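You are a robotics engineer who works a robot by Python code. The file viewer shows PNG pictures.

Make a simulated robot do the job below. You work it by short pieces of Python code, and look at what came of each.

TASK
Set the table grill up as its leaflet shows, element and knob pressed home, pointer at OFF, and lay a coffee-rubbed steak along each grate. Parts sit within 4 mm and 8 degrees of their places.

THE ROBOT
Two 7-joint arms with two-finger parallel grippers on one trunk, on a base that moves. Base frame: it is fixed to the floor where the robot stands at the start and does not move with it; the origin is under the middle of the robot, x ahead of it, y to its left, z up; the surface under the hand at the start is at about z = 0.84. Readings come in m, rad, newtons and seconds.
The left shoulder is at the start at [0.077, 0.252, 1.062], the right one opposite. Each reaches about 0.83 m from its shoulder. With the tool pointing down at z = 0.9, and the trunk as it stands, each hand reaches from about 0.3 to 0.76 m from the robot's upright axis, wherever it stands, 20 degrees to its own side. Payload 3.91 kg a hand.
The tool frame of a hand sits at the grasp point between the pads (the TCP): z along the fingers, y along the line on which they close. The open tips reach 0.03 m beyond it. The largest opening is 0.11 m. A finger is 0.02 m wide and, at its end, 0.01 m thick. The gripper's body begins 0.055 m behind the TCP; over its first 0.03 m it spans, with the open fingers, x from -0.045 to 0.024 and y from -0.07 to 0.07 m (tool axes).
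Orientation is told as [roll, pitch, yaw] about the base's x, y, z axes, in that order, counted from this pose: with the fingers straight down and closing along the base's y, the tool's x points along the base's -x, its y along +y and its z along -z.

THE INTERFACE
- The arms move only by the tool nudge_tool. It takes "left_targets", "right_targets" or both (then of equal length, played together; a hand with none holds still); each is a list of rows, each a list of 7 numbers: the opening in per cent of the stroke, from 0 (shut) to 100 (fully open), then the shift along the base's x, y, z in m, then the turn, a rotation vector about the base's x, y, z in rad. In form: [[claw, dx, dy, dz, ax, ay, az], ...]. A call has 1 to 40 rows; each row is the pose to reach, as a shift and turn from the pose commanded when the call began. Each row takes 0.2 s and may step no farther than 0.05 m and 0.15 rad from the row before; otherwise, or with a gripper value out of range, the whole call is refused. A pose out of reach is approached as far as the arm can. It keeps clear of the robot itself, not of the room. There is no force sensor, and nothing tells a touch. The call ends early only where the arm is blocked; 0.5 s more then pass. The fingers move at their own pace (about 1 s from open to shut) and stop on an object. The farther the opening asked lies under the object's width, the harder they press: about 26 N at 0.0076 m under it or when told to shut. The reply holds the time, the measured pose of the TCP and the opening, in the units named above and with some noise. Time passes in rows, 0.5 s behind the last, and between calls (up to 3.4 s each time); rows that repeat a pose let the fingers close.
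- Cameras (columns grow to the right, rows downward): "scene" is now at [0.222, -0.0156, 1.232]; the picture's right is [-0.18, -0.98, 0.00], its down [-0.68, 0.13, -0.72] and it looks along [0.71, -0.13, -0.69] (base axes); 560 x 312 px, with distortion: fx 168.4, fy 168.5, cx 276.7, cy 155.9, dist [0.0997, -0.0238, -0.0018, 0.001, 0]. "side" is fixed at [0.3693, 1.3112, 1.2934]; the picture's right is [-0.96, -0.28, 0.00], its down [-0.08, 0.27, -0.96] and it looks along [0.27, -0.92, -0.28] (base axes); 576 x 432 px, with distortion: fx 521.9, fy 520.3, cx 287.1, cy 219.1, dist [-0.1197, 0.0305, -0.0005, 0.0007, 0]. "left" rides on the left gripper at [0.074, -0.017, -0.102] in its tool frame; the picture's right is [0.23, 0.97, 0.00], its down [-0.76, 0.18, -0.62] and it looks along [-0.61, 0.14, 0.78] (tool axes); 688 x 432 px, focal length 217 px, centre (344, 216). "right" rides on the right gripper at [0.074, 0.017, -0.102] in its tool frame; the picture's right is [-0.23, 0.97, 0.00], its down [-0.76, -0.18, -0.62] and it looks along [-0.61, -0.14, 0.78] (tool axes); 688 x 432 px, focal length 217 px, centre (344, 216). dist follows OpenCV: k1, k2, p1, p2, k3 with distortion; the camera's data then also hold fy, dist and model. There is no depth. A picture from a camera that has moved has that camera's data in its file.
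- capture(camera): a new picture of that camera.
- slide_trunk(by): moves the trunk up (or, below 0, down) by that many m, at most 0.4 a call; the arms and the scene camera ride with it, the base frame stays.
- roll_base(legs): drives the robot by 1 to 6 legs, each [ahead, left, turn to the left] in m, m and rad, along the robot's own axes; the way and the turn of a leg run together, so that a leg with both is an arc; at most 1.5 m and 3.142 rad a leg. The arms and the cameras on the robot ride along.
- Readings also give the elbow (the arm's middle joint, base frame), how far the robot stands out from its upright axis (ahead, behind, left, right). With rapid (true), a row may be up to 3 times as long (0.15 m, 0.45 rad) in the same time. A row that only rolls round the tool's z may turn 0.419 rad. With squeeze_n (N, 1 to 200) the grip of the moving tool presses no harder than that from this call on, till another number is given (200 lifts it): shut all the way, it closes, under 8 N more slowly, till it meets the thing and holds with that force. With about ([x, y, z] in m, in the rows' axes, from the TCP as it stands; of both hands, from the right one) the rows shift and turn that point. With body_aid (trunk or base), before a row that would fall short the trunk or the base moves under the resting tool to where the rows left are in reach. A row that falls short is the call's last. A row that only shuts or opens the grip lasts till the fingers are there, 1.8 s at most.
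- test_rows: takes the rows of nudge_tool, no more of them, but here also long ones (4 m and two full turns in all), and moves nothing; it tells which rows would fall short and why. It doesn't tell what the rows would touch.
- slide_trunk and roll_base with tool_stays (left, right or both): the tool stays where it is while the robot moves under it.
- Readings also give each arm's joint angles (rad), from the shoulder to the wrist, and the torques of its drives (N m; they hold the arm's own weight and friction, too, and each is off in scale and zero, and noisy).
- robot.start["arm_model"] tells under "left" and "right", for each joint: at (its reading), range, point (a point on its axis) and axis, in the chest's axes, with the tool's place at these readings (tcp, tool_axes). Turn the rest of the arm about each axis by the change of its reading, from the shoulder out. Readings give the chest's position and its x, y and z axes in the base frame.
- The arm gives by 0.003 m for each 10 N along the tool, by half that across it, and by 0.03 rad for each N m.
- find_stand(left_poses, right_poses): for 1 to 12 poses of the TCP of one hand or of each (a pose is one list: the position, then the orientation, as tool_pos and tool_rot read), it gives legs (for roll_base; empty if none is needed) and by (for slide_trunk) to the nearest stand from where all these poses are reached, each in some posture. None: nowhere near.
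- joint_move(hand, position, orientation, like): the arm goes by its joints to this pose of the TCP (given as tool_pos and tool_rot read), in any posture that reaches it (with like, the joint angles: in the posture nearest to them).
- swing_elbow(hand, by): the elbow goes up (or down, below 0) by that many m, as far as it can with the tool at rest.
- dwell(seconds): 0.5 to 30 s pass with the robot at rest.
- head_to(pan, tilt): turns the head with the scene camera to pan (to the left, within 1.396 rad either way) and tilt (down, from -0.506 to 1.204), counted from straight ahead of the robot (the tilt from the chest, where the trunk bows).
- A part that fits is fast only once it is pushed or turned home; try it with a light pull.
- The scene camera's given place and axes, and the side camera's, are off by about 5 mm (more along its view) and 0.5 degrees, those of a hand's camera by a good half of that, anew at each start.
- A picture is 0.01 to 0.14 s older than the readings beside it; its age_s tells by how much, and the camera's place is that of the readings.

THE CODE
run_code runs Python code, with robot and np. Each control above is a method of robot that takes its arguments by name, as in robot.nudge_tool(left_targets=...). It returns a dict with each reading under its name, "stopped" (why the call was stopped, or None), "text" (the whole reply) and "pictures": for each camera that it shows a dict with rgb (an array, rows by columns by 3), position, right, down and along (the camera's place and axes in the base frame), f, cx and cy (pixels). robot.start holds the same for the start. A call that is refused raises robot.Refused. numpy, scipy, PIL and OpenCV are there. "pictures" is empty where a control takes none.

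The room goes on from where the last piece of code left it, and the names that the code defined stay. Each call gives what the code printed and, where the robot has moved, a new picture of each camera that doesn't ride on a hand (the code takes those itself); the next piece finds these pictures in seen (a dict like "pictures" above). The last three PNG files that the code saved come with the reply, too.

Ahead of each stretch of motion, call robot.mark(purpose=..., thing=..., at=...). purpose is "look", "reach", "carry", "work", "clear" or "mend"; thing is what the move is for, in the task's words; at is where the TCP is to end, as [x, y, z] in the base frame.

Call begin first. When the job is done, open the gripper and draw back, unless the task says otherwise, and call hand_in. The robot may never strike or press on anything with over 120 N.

Request:
begin()

```text
The code runs in /workdir/runs/start0.
t: 0.0
left_tool_pos: [0.4323, 0.3172, 1.2006]
left_tool_rot: [0.001, -0.001, 0.001]
left_gripper_width: 0.11
left_joint angles: [0.223, 2.367, 0.846, 1.607, 2.353, -1.82, 0.618]
left_joint torques: [11.08, 6.81, 5.92, -4.16, -0.02, -0.23, 0.07]
left_elbow: [0.1784, 0.4708, 1.2962]
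right_tool_pos: [0.4092, -0.1397, 1.1688]
right_tool_rot: [0.0, 0.0, 0.0]
right_gripper_width: 0.1102
right_joint angles: [2.635, 0.552, -1.269, 1.74, -1.002, 2.011, -1.754]
right_joint torques: [15.86, 0.16, 4.32, -1.93, 0.1, 0.42, 0.0]
right_elbow: [0.3363, -0.4006, 1.2124]
trunk travel left (down, up): [-0.325, 0.189]
robot x, y, heading: [0.0012, -0.0005, -0.002]
stands out: [0.483, 0.311, 0.55, 0.474]
chest position: [0.0604, 0.0002, 1.0728]
chest axes: [[0.8457, 0.0, -0.5337], [0.0, 1.0, 0.0], [0.5337, 0.0, 0.8457]]
head pan, tilt: [-0.185, 0.766]
at 0 s; pictures: scene, side
```

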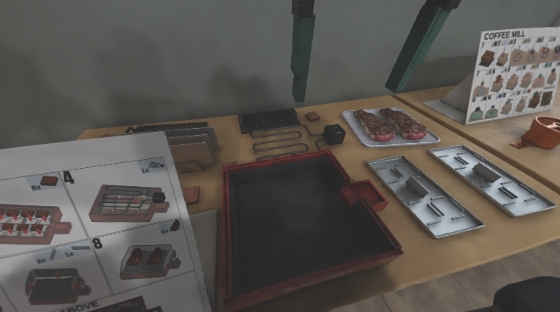

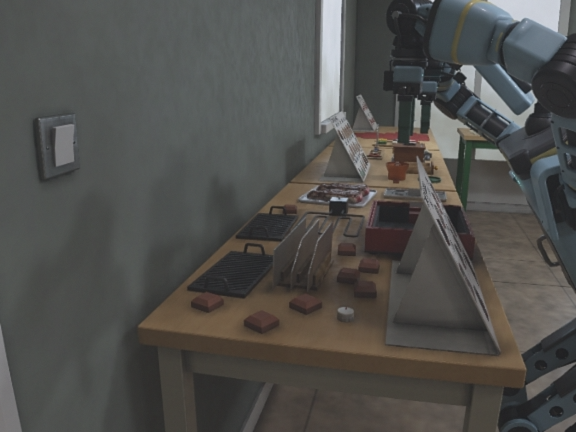

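```python
import numpy as np, cv2, json
from PIL import Image
print(robot.start.keys())
print(json.dumps(robot.start['arm_model'],default=str)[:3000])
def save(p,name,s=2):
    im=Image.fromarray(p['rgb']); 
    if s!=1: im=im.resize((int(im.width*s),int(im.height*s)),Image.LANCZOS)
    im.save(name)
P={}
for c in ['left','right','scene']:
    r=robot.capture(camera=c)
    P[c]=r['pictures'][c]
    print(c,{k:v for k,v in P[c].items() if k!='rgb'})
    save(P[c],c+'.png',2.5 if c=='scene' else 2)
```

```text
dict_keys(['stopped', 'text', 't', 'left_tool_pos', 'left_tool_rot', 'left_gripper_width', 'left_joint angles', 'left_joint torques', 'left_elbow', 'right_tool_pos', 'right_tool_rot', 'right_gripper_width', 'right_joint angles', 'right_joint torques', 'right_elbow', 'trunk travel left (down, up)', 'robot x, y, heading', 'stands out', 'chest position', 'chest axes', 'head pan, tilt', 'pictures', 'arm_model'])
{"left": {"at": [0.22253, 2.36684, 0.84596, 1.60762, 2.35305, -1.8202, 0.61767], "range": [[-1.15192, 2.96706], [-0.40143, 2.56563], [-2.56563, 2.56563], [0.03491, 2.51327], [-2.86234, 2.86234], [-2.00713, 2.00713], [-3.00197, 3.00197]], "point": [[0.02, 0.182, 0.0], [0.02, 0.252, 0.0], [0.0043, 0.3218, 0.0696], [-0.0166, 0.4688, 0.2517], [0.032, 0.4341, 0.3353], [0.1441, 0.317, 0.4671], [0.1735, 0.317, 0.4206]], "axis": [[0.0, -1.0, 0.0], [0.9753, 0.0, 0.2208], [0.1578, -0.6995, -0.697], [0.8325, 0.4738, -0.2871], [-0.5365, 0.5603, -0.6311], [-0.4888, -0.8159, -0.3088], [-0.5342, 0.0, 0.8454]], "slides": [false, false, false, false, false, false, false], "tcp": [0.2456, 0.317, 0.3065], "tool_axes": [[-0.8454, -0.0012, -0.5342], [-0.001, 1.0, -0.0007], [0.5342, 0.0, -0.8454]]}, "right": {"at": [2.63457, 0.55135, -1.26833, 1.74027, -1.00164, 2.00992, -1.7544], "range":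 [[-1.15192, 2.96706], [-0.40143, 2.56563], [-2.56563, 2.56563], [0.03491, 2.51327], [-2.86234, 2.86234], [-2.00713, 2.00713], [-3.00197, 3.00197]], "point": [[0.02, -0.182, 0.0], [0.02, -0.252, 0.0], [0.0613, -0.3043, 0.0744], [0.1571, -0.4019, 0.2653], [0.1607, -0.3258, 0.3343], [0.1425, -0.1399, 0.4278], [0.1718, -0.1399, 0.3813]], "axis": [[0.0, -1.0, 0.0], [0.8742, 0.0, -0.4855], [0.4136, -0.5238, 0.7447], [-0.9103, -0.2537, 0.3271], [-0.0871, 0.8899, 0.4478], [-0.8315, 0.1826, -0.5247], [0.5336, 0.0, -0.8457]], "slides": [false, false, false, false, false, false, false], "tcp": [0.2439, -0.1399, 0.2671], "tool_axes": [[-0.8457, 0.0001, -0.5336], [0.0001, 1.0, 0.0], [0.5336, 0.0, -0.8457]]}}
left {'position': array([0.3572, 0.2996, 1.3034]), 'right': array([-2.299e-01,  9.733e-01,  5.000e-04]), 'down': array([0.7608, 0.1793, 0.6237]), 'along': array([ 0.6069,  0.1438, -0.7817]), 'f': 216.8, 'cx': 344.0, 'cy': 216.0, 'age_s': 0.027}
right {'position': array([ 0.3364, -0.1216,  1.2715]), 'right': array([ 0.228 ,  0.9736, -0.001 ]), 'down': array([ 0.7614, -0.1777,  0.6235]), 'along': array([ 0.6069, -0.1428, -0.7819]), 'f': 216.8, 'cx': 344.0, 'cy': 216.0, 'age_s': 0.015}
scene {'position': array([ 0.222 , -0.0156,  1.232 ]), 'right': array([-0.1841, -0.9829,  0.    ]), 'down': array([-0.6816,  0.1277, -0.7205]), 'along': array([ 0.7082, -0.1326, -0.6934]), 'f': 168.4, 'cx': 276.7, 'cy': 155.9, 'fy': 168.5, 'dist': array([ 0.0997, -0.0238, -0.0018,  0.001 ,  0.    ]), 'model': 'radial', 'age_s': 0.038}
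at 0 s; pictures: left.png, right.png, scene.png
```

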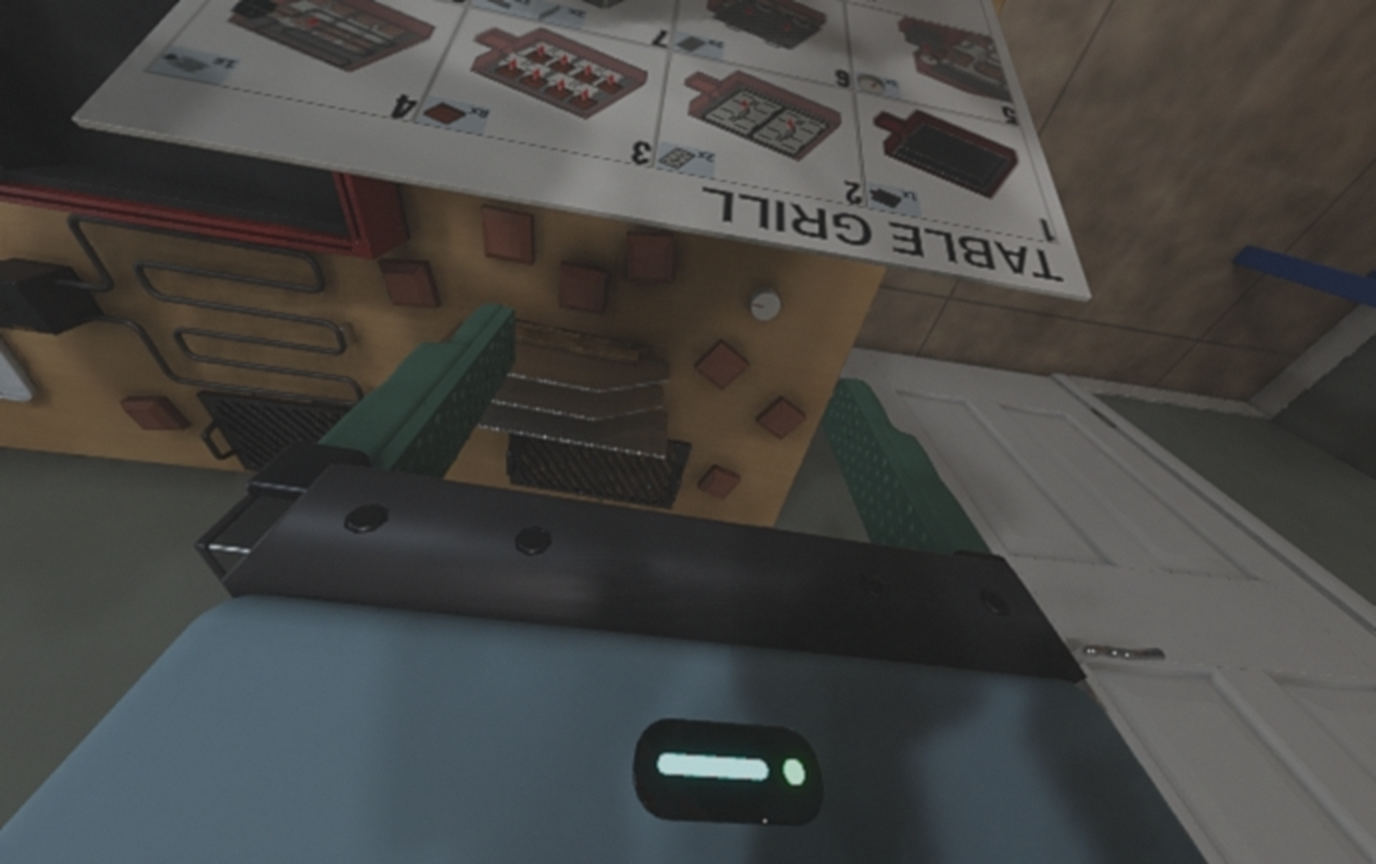

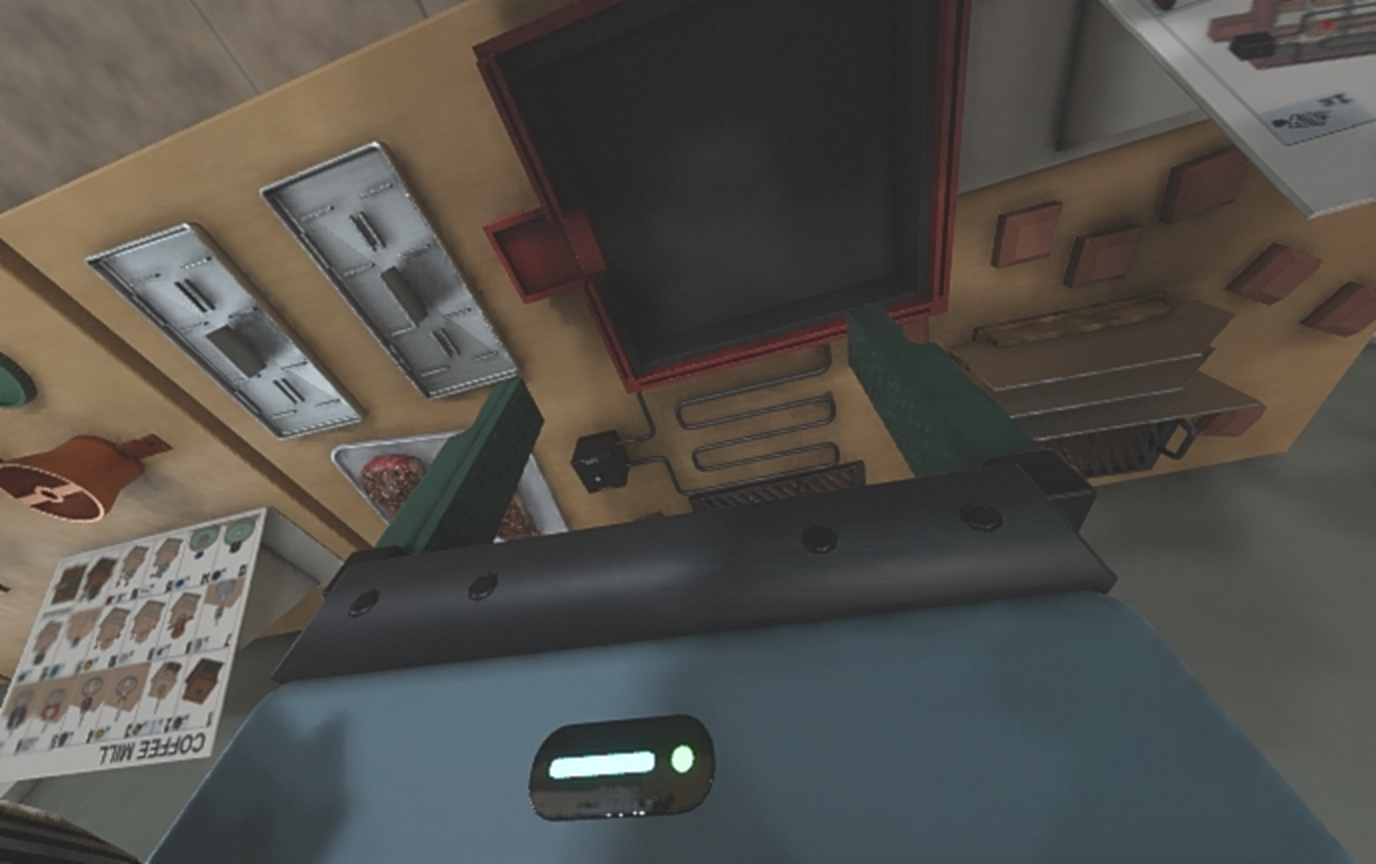

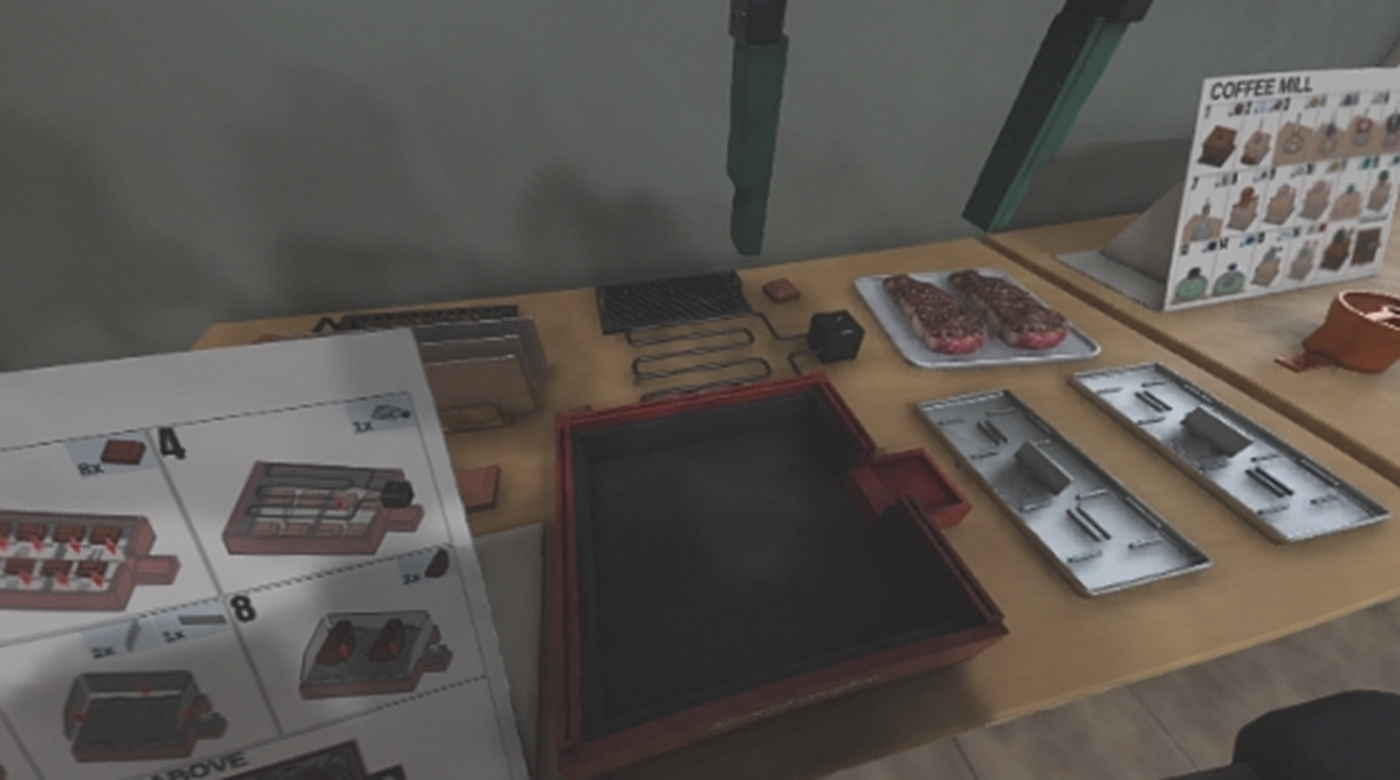

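```python
robot.mark(purpose="look", thing="leaflet", at=[0.4323,0.3172,1.2006])
r=robot.head_to(pan=0.95,tilt=0.75)
print(r['text'])
p=r['pictures']['scene']; P['leaf']=p
print({k:v for k,v in p.items() if k!='rgb'})
save(p,'scene.png',3)
```

```text
t: 1.8
left_tool_pos: [0.4323, 0.3172, 1.2006]
left_tool_rot: [0.001, -0.001, 0.001]
left_gripper_width: 0.11
left_joint angles: [0.223, 2.367, 0.846, 1.607, 2.353, -1.82, 0.618]
left_joint torques: [10.93, 7.29, 6.42, -4.09, -0.04, -0.23, 0.0]
left_elbow: [0.1784, 0.4708, 1.2962]
right_tool_pos: [0.4092, -0.1397, 1.1688]
right_tool_rot: [0.0, 0.0, 0.0]
right_gripper_width: 0.1102
right_joint angles: [2.635, 0.552, -1.269, 1.74, -1.002, 2.011, -1.754]
right_joint torques: [16.43, 0.28, 5.12, -1.59, 0.14, 0.33, -0.01]
right_elbow: [0.3363, -0.4006, 1.2124]
trunk travel left (down, up): [-0.325, 0.189]
robot x, y, heading: [0.0012, -0.0005, -0.002]
stands out: [0.483, 0.311, 0.55, 0.474]
chest position: [0.0604, 0.0002, 1.0728]
chest axes: [[0.8457, 0.0, -0.5337], [0.0, 1.0, 0.0], [0.5337, 0.0, 0.8457]]
head pan, tilt: [0.951, 0.75]
Traceback (most recent call last):
  File "code2", line 5, in <module>
    p=r['pictures']['scene']; P['leaf']=p
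      ~~~~~~~~~~~~~^^^^^^^^^
KeyError: 'scene'
at 2 s; pictures: scene, side
```

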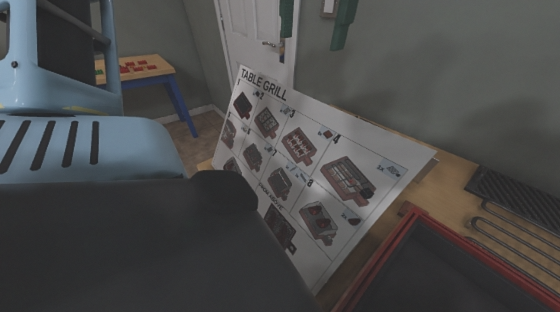

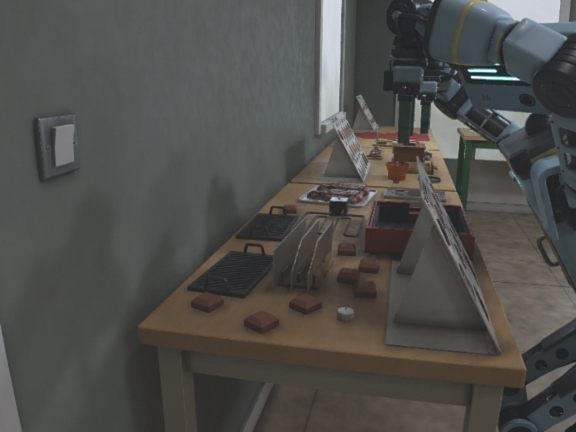

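```python
def cap(c,n=1):
    ps=[robot.capture(camera=c)['pictures'][c] for _ in range(n)]
    p=dict(ps[-1]); 
    p['rgb']=np.clip(np.mean([q['rgb'].astype(float) for q in ps],0)+0.5,0,255).astype(np.uint8)
    return p
def crop(p,box,name,s=4,gamma=1.0,gain=1.0,rot=0):
    a=p['rgb'].astype(float)/255
    a=np.clip(a*gain,0,1)**gamma
    im=Image.fromarray((a*255).astype(np.uint8)).crop(box)
    im=im.resize((int(im.width*s),int(im.height*s)),Image.BICUBIC)
    if rot: im=im.rotate(rot,expand=True)
    im.save(name)
P['leaf']=cap('scene',8)
print({k:v for k,v in P['leaf'].items() if k!='rgb'})
crop(P['leaf'],(200,50,450,300),'a.png',5,0.8,1.4)
P['left0']=cap('left',8)
crop(P['left0'],(0,0,560,160),'b.png',3,0.8,1.5,180)
P['right0']=cap('right',8)
P['side0']=cap('side',8)
crop(P['side0'],(130,140,530,400),'c.png',4,0.8,1.4)
```

```text
{'position': array([0.1884, 0.0696, 1.2333]), 'right': array([ 0.8139, -0.5809,  0.    ]), 'down': array([-0.396 , -0.5549, -0.7316]), 'along': array([ 0.425 ,  0.5955, -0.6817]), 'f': 168.4, 'cx': 276.7, 'cy': 155.9, 'fy': 168.5, 'dist': array([ 0.0997, -0.0238, -0.0018,  0.001 ,  0.    ]), 'model': 'radial', 'age_s': 0.03}
at 2 s; pictures: a.png, b.png, c.png
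```

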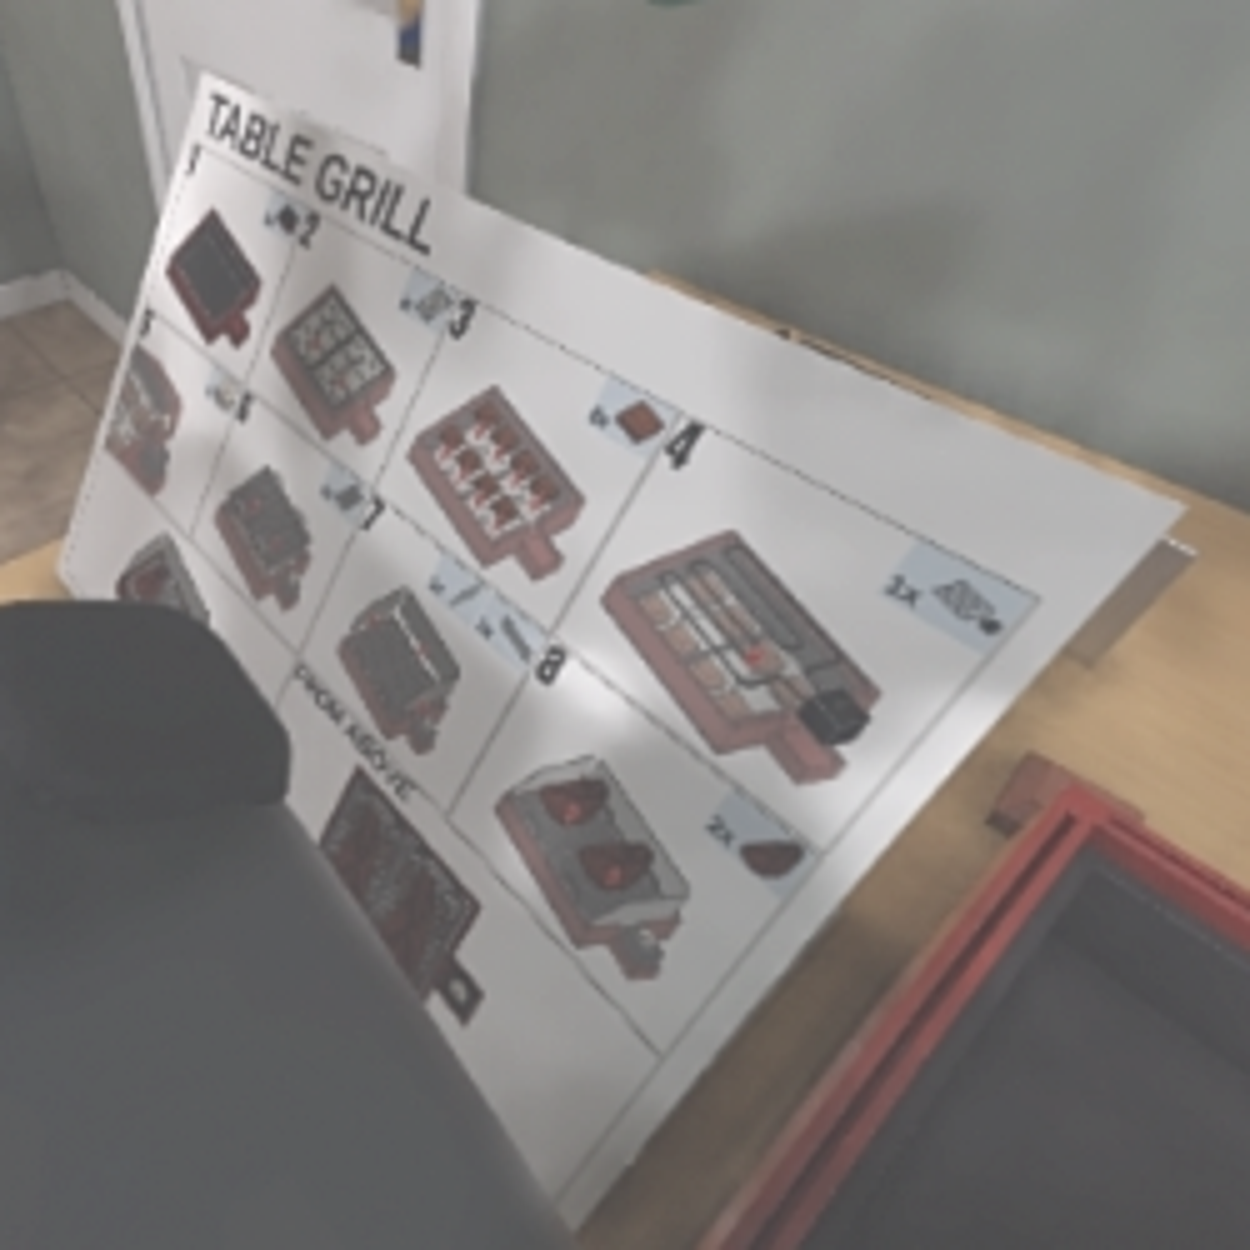

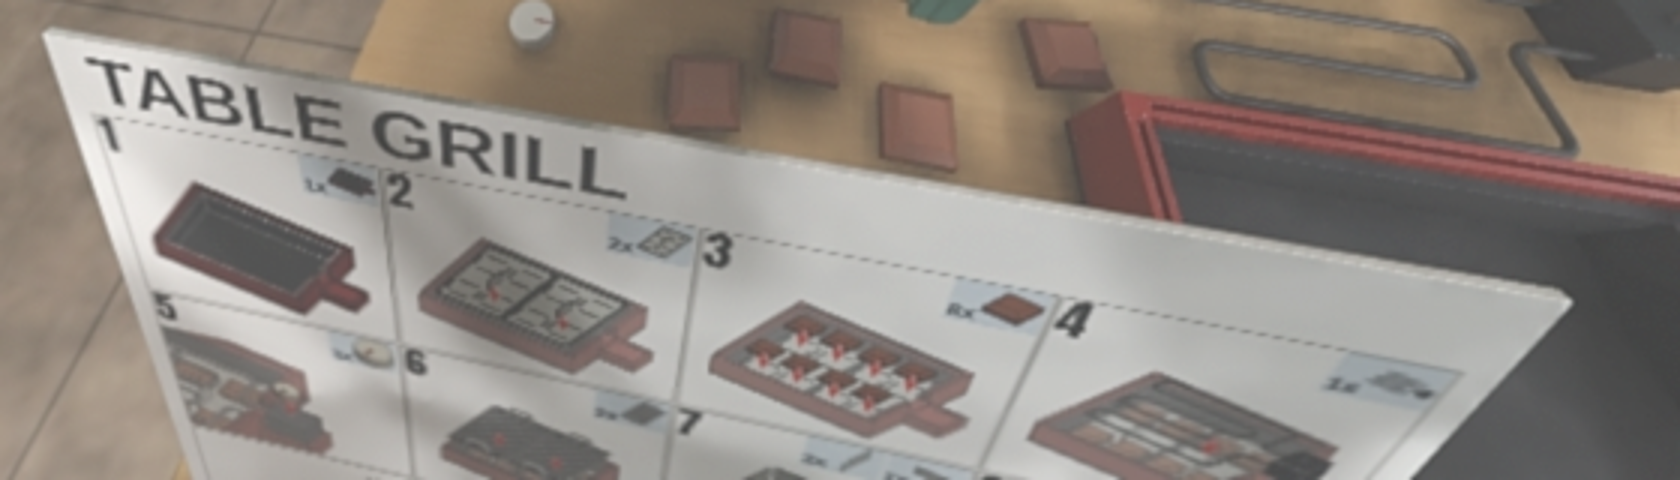

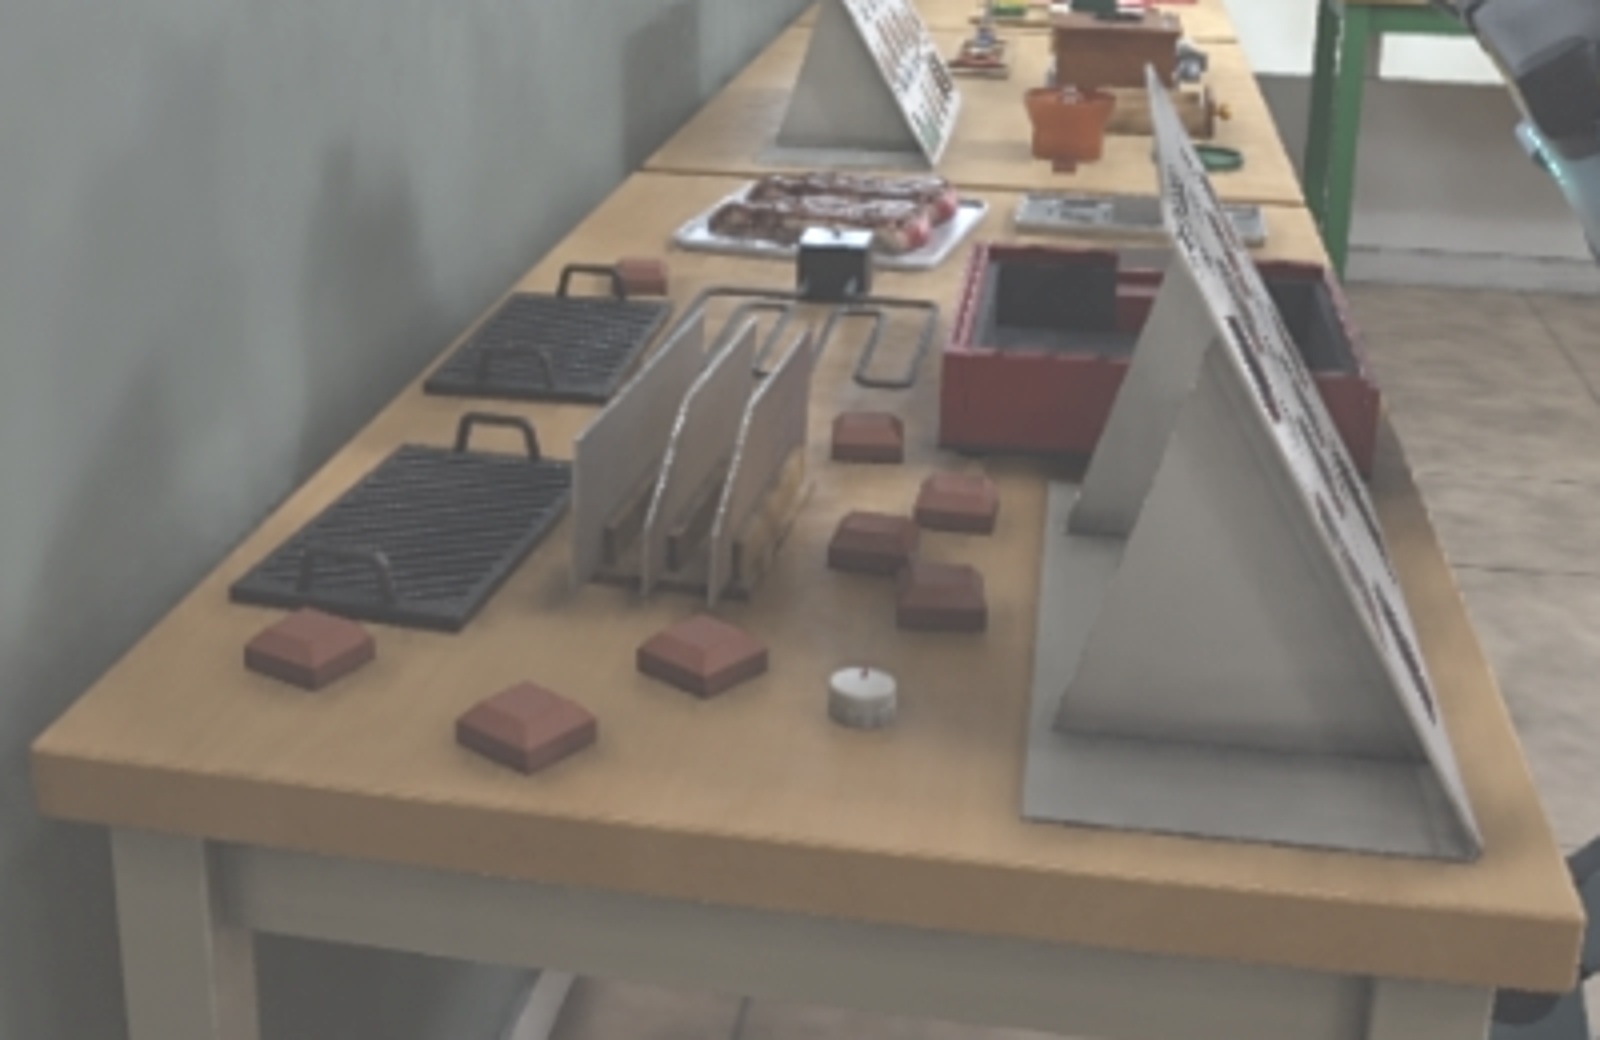

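```python
from scipy.spatial.transform import Rotation as Rot
from scipy.optimize import least_squares
from PIL import ImageDraw
def camR(p):
    R=np.array([p['right'],p['down'],p['along']],float)
    u,s,vt=np.linalg.svd(R); return u@vt
def K(p): return np.array([[p['f'],0,p['cx']],[0,p.get('fy',p['f']),p['cy']],[0,0,1.]])
def D(p): return np.array(p.get('dist',np.zeros(5)),float)
def proj(p,X):
    X=np.asarray(X,float); sh=X.shape[:-1]
    c=(X.reshape(-1,3)-p['position'])@camR(p).T
    z=np.where(c[:,2]>1e-3,c[:,2],np.nan)
    x=c[:,0]/z;y=c[:,1]/z
    k1,k2,p1,p2,k3=D(p); r2=x*x+y*y
    if k1!=0: r2=np.where(r2>3.6,np.nan,r2)
    g=1+k1*r2+k2*r2**2+k3*r2**3
    xd=x*g+2*p1*x*y+p2*(r2+2*x*x); yd=y*g+p1*(r2+2*y*y)+2*p2*x*y
    return np.stack([p['f']*xd+p['cx'],p.get('fy',p['f'])*yd+p['cy']],-1).reshape(sh+(2,))
def ray(p,uv):
    uv=np.asarray(uv,float).reshape(-1,1,2)
    n=cv2.undistortPointsIter(uv,K(p),D(p),None,None,(cv2.TERM_CRITERIA_COUNT|cv2.TERM_CRITERIA_EPS,100,1e-9)).reshape(-1,2)
    d=np.c_[n,np.ones(len(n))]@camR(p)
    return d/np.linalg.norm(d,axis=1,keepdims=True)
def onz(p,uv,z):
    d=ray(p,uv); t=(z-p['position'][2])/d[:,2]
    X=p['position']+d*t[:,None]
    return X[0] if len(X)==1 else X
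def tri(obs):
    A=np.zeros((3,3));b=np.zeros(3)
    for p,uv in obs:
        d=ray(p,uv)[0];M=np.eye(3)-np.outer(d,d);A+=M;b+=M@p['position']
    X=np.linalg.solve(A,b)
    return X,[np.round(proj(p,X)-np.array(uv),1) for p,uv in obs]
def enh(a,gain=1.4,gamma=0.8):
    return (np.clip(a.astype(float)/255*gain,0,1)**gamma*255).astype(np.uint8)
def ortho(p,z,xr,yr,res=0.001,name=None,grid=0.05,gain=1.4,gamma=0.8,pts=None,lines=None):
    # picture up = +x, picture left = +y
    xs=np.arange(xr[1],xr[0],-res); ys=np.arange(yr[1],yr[0],-res)
    Xg,Yg=np.meshgrid(xs,ys,indexing='ij')
    uv=proj(p,np.stack([Xg,Yg,np.full_like(Xg,z)],-1)); uv=np.nan_to_num(uv,nan=-100).astype(np.float32)
    im=cv2.remap(p['rgb'],uv[...,0],uv[...,1],cv2.INTER_CUBIC)
    im=Image.fromarray(enh(im,gain,gamma)); d=ImageDraw.Draw(im,'RGBA')
    f=lambda x,y:((yr[1]-y)/res,(xr[1]-x)/res)
    if grid:
        for x in np.arange(np.ceil(xr[0]/grid)*grid,xr[1],grid):
            d.line([f(x,yr[0]),f(x,yr[1])],fill=(0,255,255,60)); d.text(f(x,yr[1]),'%.3f'%x,fill=(255,255,0,255))
        for y in np.arange(np.ceil(yr[0]/grid)*grid,yr[1],grid):
            d.line([f(xr[0],y),f(xr[1],y)],fill=(0,255,255,60)); d.text(f(xr[1],y),'%.3f'%y,fill=(255,255,0,255))
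    for q in (pts if pts is not None else []):
        u,v=f(q[0],q[1]); d.ellipse([u-2,v-2,u+2,v+2],fill=(0,255,0,255))
    for L in (lines or []):
        d.line([f(q[0],q[1]) for q in L],fill=(0,255,0,200))
    if name: im.save(name)
    return im
P['scene0']=robot.start['pictures']['scene']
ortho(P['right0'],0.84,(0.2,0.9),(-0.7,0.65),0.001,'a.png')
ortho(P['left0'],0.84,(0.2,0.9),(-0.7,0.65),0.001,'b.png')
ortho(P['scene'],0.84,(0.2,0.9),(-0.7,0.65),0.001,'c.png')
```

```text
at 2 s; pictures: a.png, b.png, c.png
```

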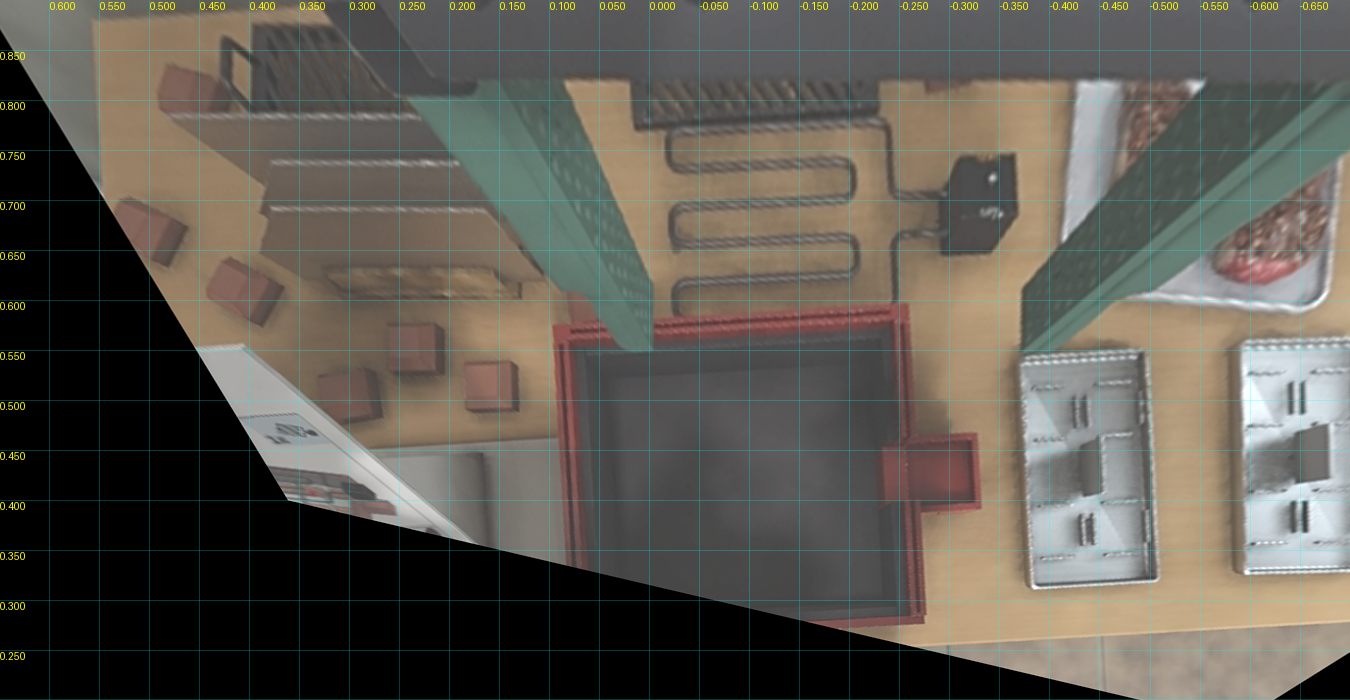

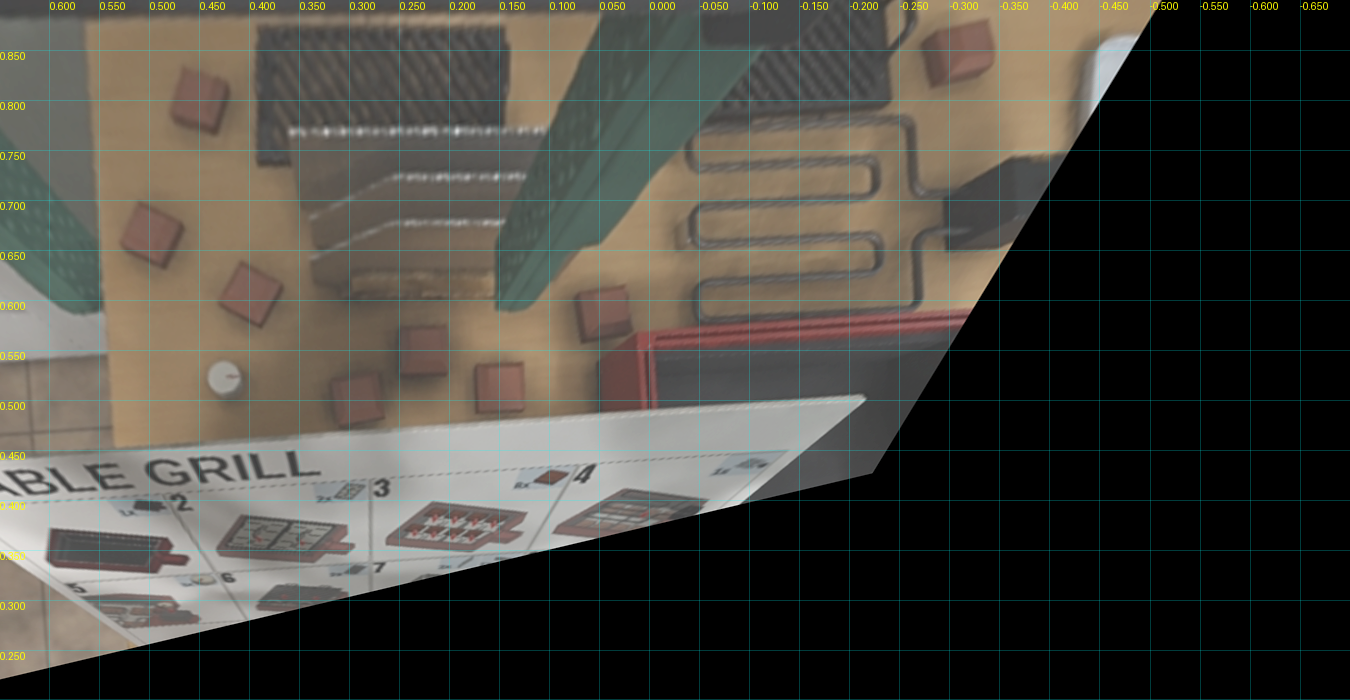

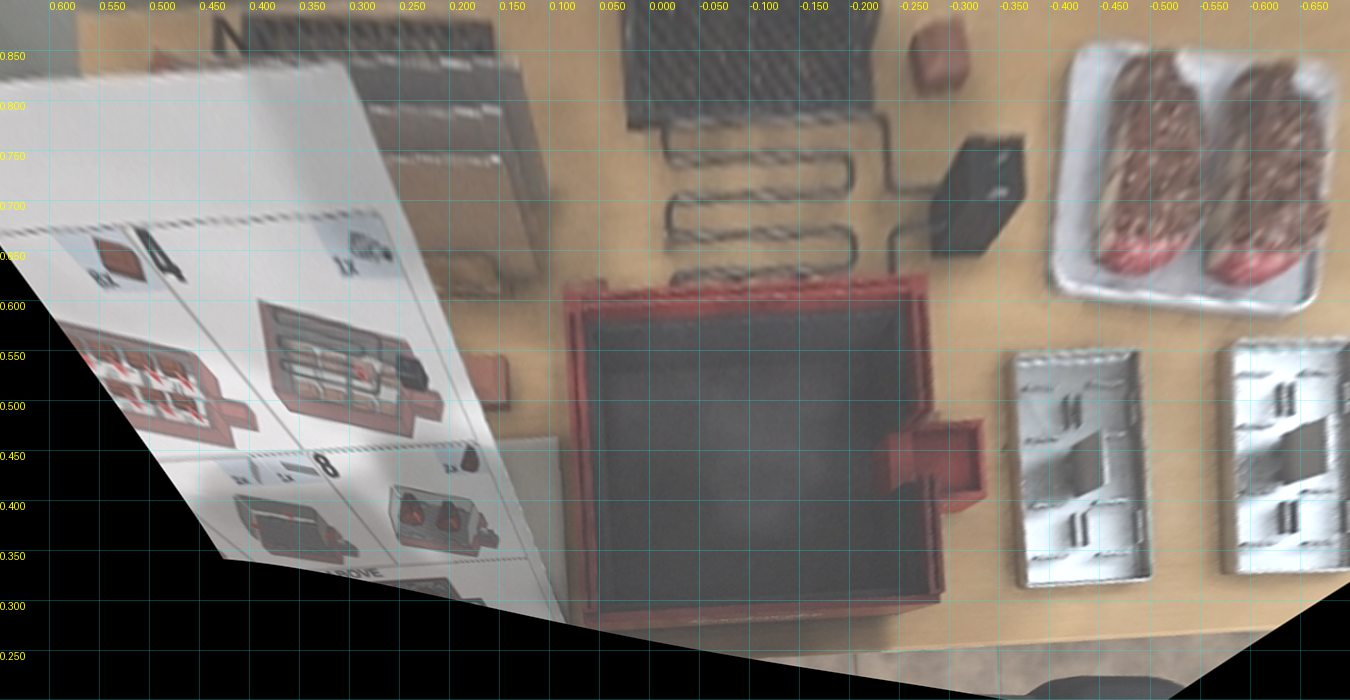

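```python
TL,e=tri([(P['left0'],(544.6,148.3)),(P['leaf'],(239.6,64))]);print(TL,e)
TR,e=tri([(P['left0'],(36,59.3)),(P['leaf'],(437,151.2)),(P['scene'],(164.5,130.5)),(P['right0'],(655,108))]);print(TR,e)
BR=onz(P['leaf'],(315,297),0.842);print(BR)
print(onz(P['side0'],(130+1478/4,140+855/4),0.842))
def rect(p,O,U,V,ur,vr,res,name=None,gain=1.4,gamma=0.9):
    us=np.arange(ur[0],ur[1],res);vs=np.arange(vr[0],vr[1],res)
    Ug,Vg=np.meshgrid(us,vs)
    X=O+Ug[...,None]*U+Vg[...,None]*V
    uv=np.nan_to_num(proj(p,X),nan=-100).astype(np.float32)
    im=Image.fromarray(enh(cv2.remap(p['rgb'],uv[...,0],uv[...,1],cv2.INTER_LANCZOS4),gain,gamma))
    if name: im.save(name)
    return im
U=(TR-TL);W=np.linalg.norm(U);U/=W
V=BR-TR;V-=U*(V@U);H=np.linalg.norm(V);V/=H
print(W,H,U,V)
LF=(TL,U,V)
rect(P['leaf'],TL,U,V,(-0.01,W+0.01),(-0.01,H+0.01),0.0003,'a.png')
rect(P['left0'],TL,U,V,(-0.01,W+0.01),(-0.01,H+0.01),0.0003,'b.png')
```

```text
[0.38696126 0.501189   1.10631552] [array([ 3.4, -1.4]), array([1. , 0.4])]
[0.41863913 0.08497529 1.10546769] [array([7.8, 1.7]), array([ 5.4, -1.3]), array([1.9, 0.7]), array([ 6.6, -4. ])]
[0.276675   0.07863584 0.842     ]
[0.24124128 0.49216081 0.842     ]
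0.41741833174202025 0.29932236577838844 [ 0.07588999 -0.99711413 -0.00203112] [-0.47329186 -0.03422902 -0.88024042]
at 2 s; pictures: a.png, b.png
```

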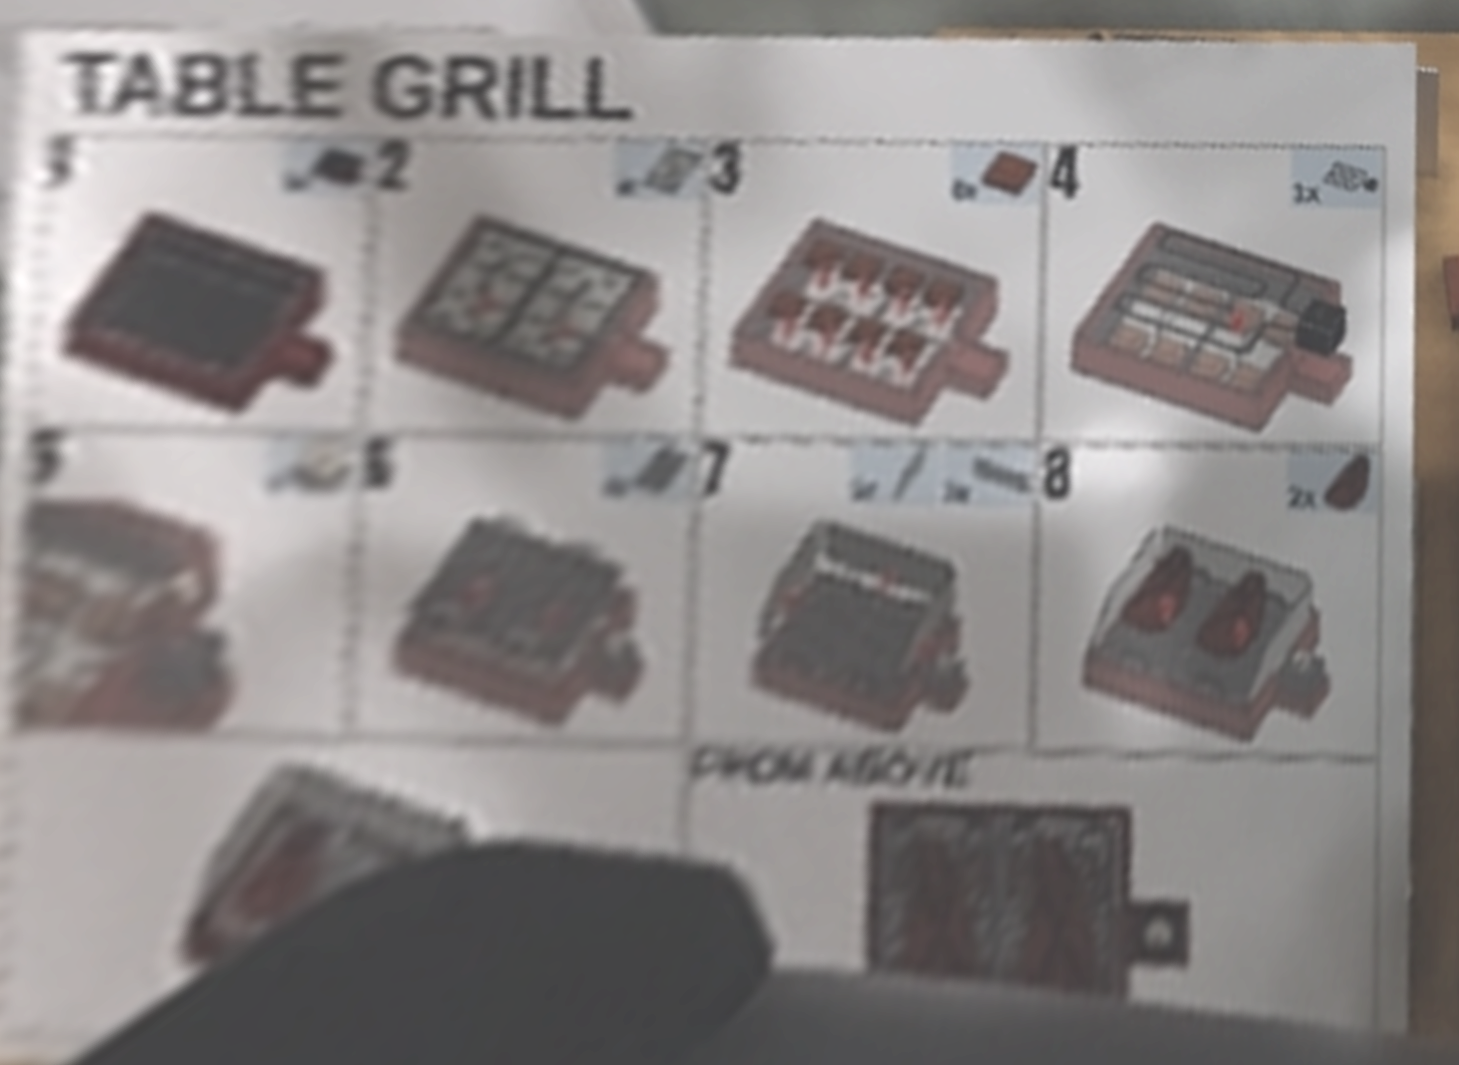

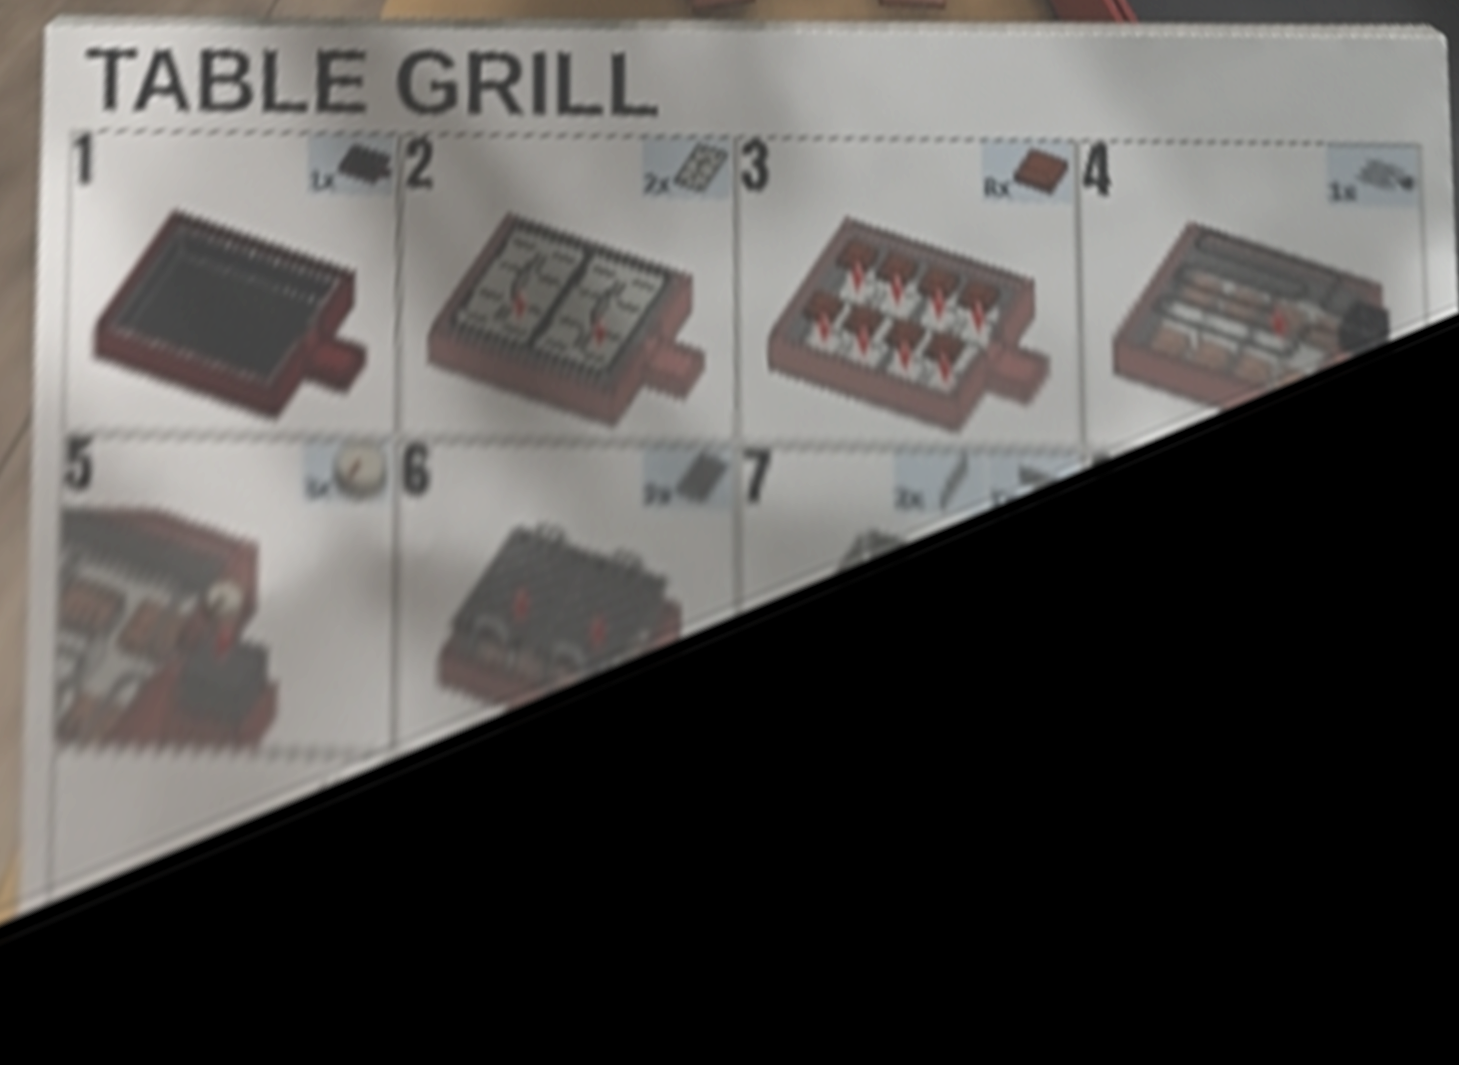

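```python
ortho(P['right0'],0.90,(0.24,0.58),(-0.33,0.11),0.0003,'a.png',grid=0.05,gain=2.2)
ortho(P['right0'],0.845,(0.28,0.60),(-0.75,-0.33),0.0003,'b.png',grid=0.05,gain=1.3)
crop(P['right0'],(270,170,450,270),'c.png',8,0.7,2.0,180)
```

```text
at 2 s; pictures: a.png, b.png, c.png
```

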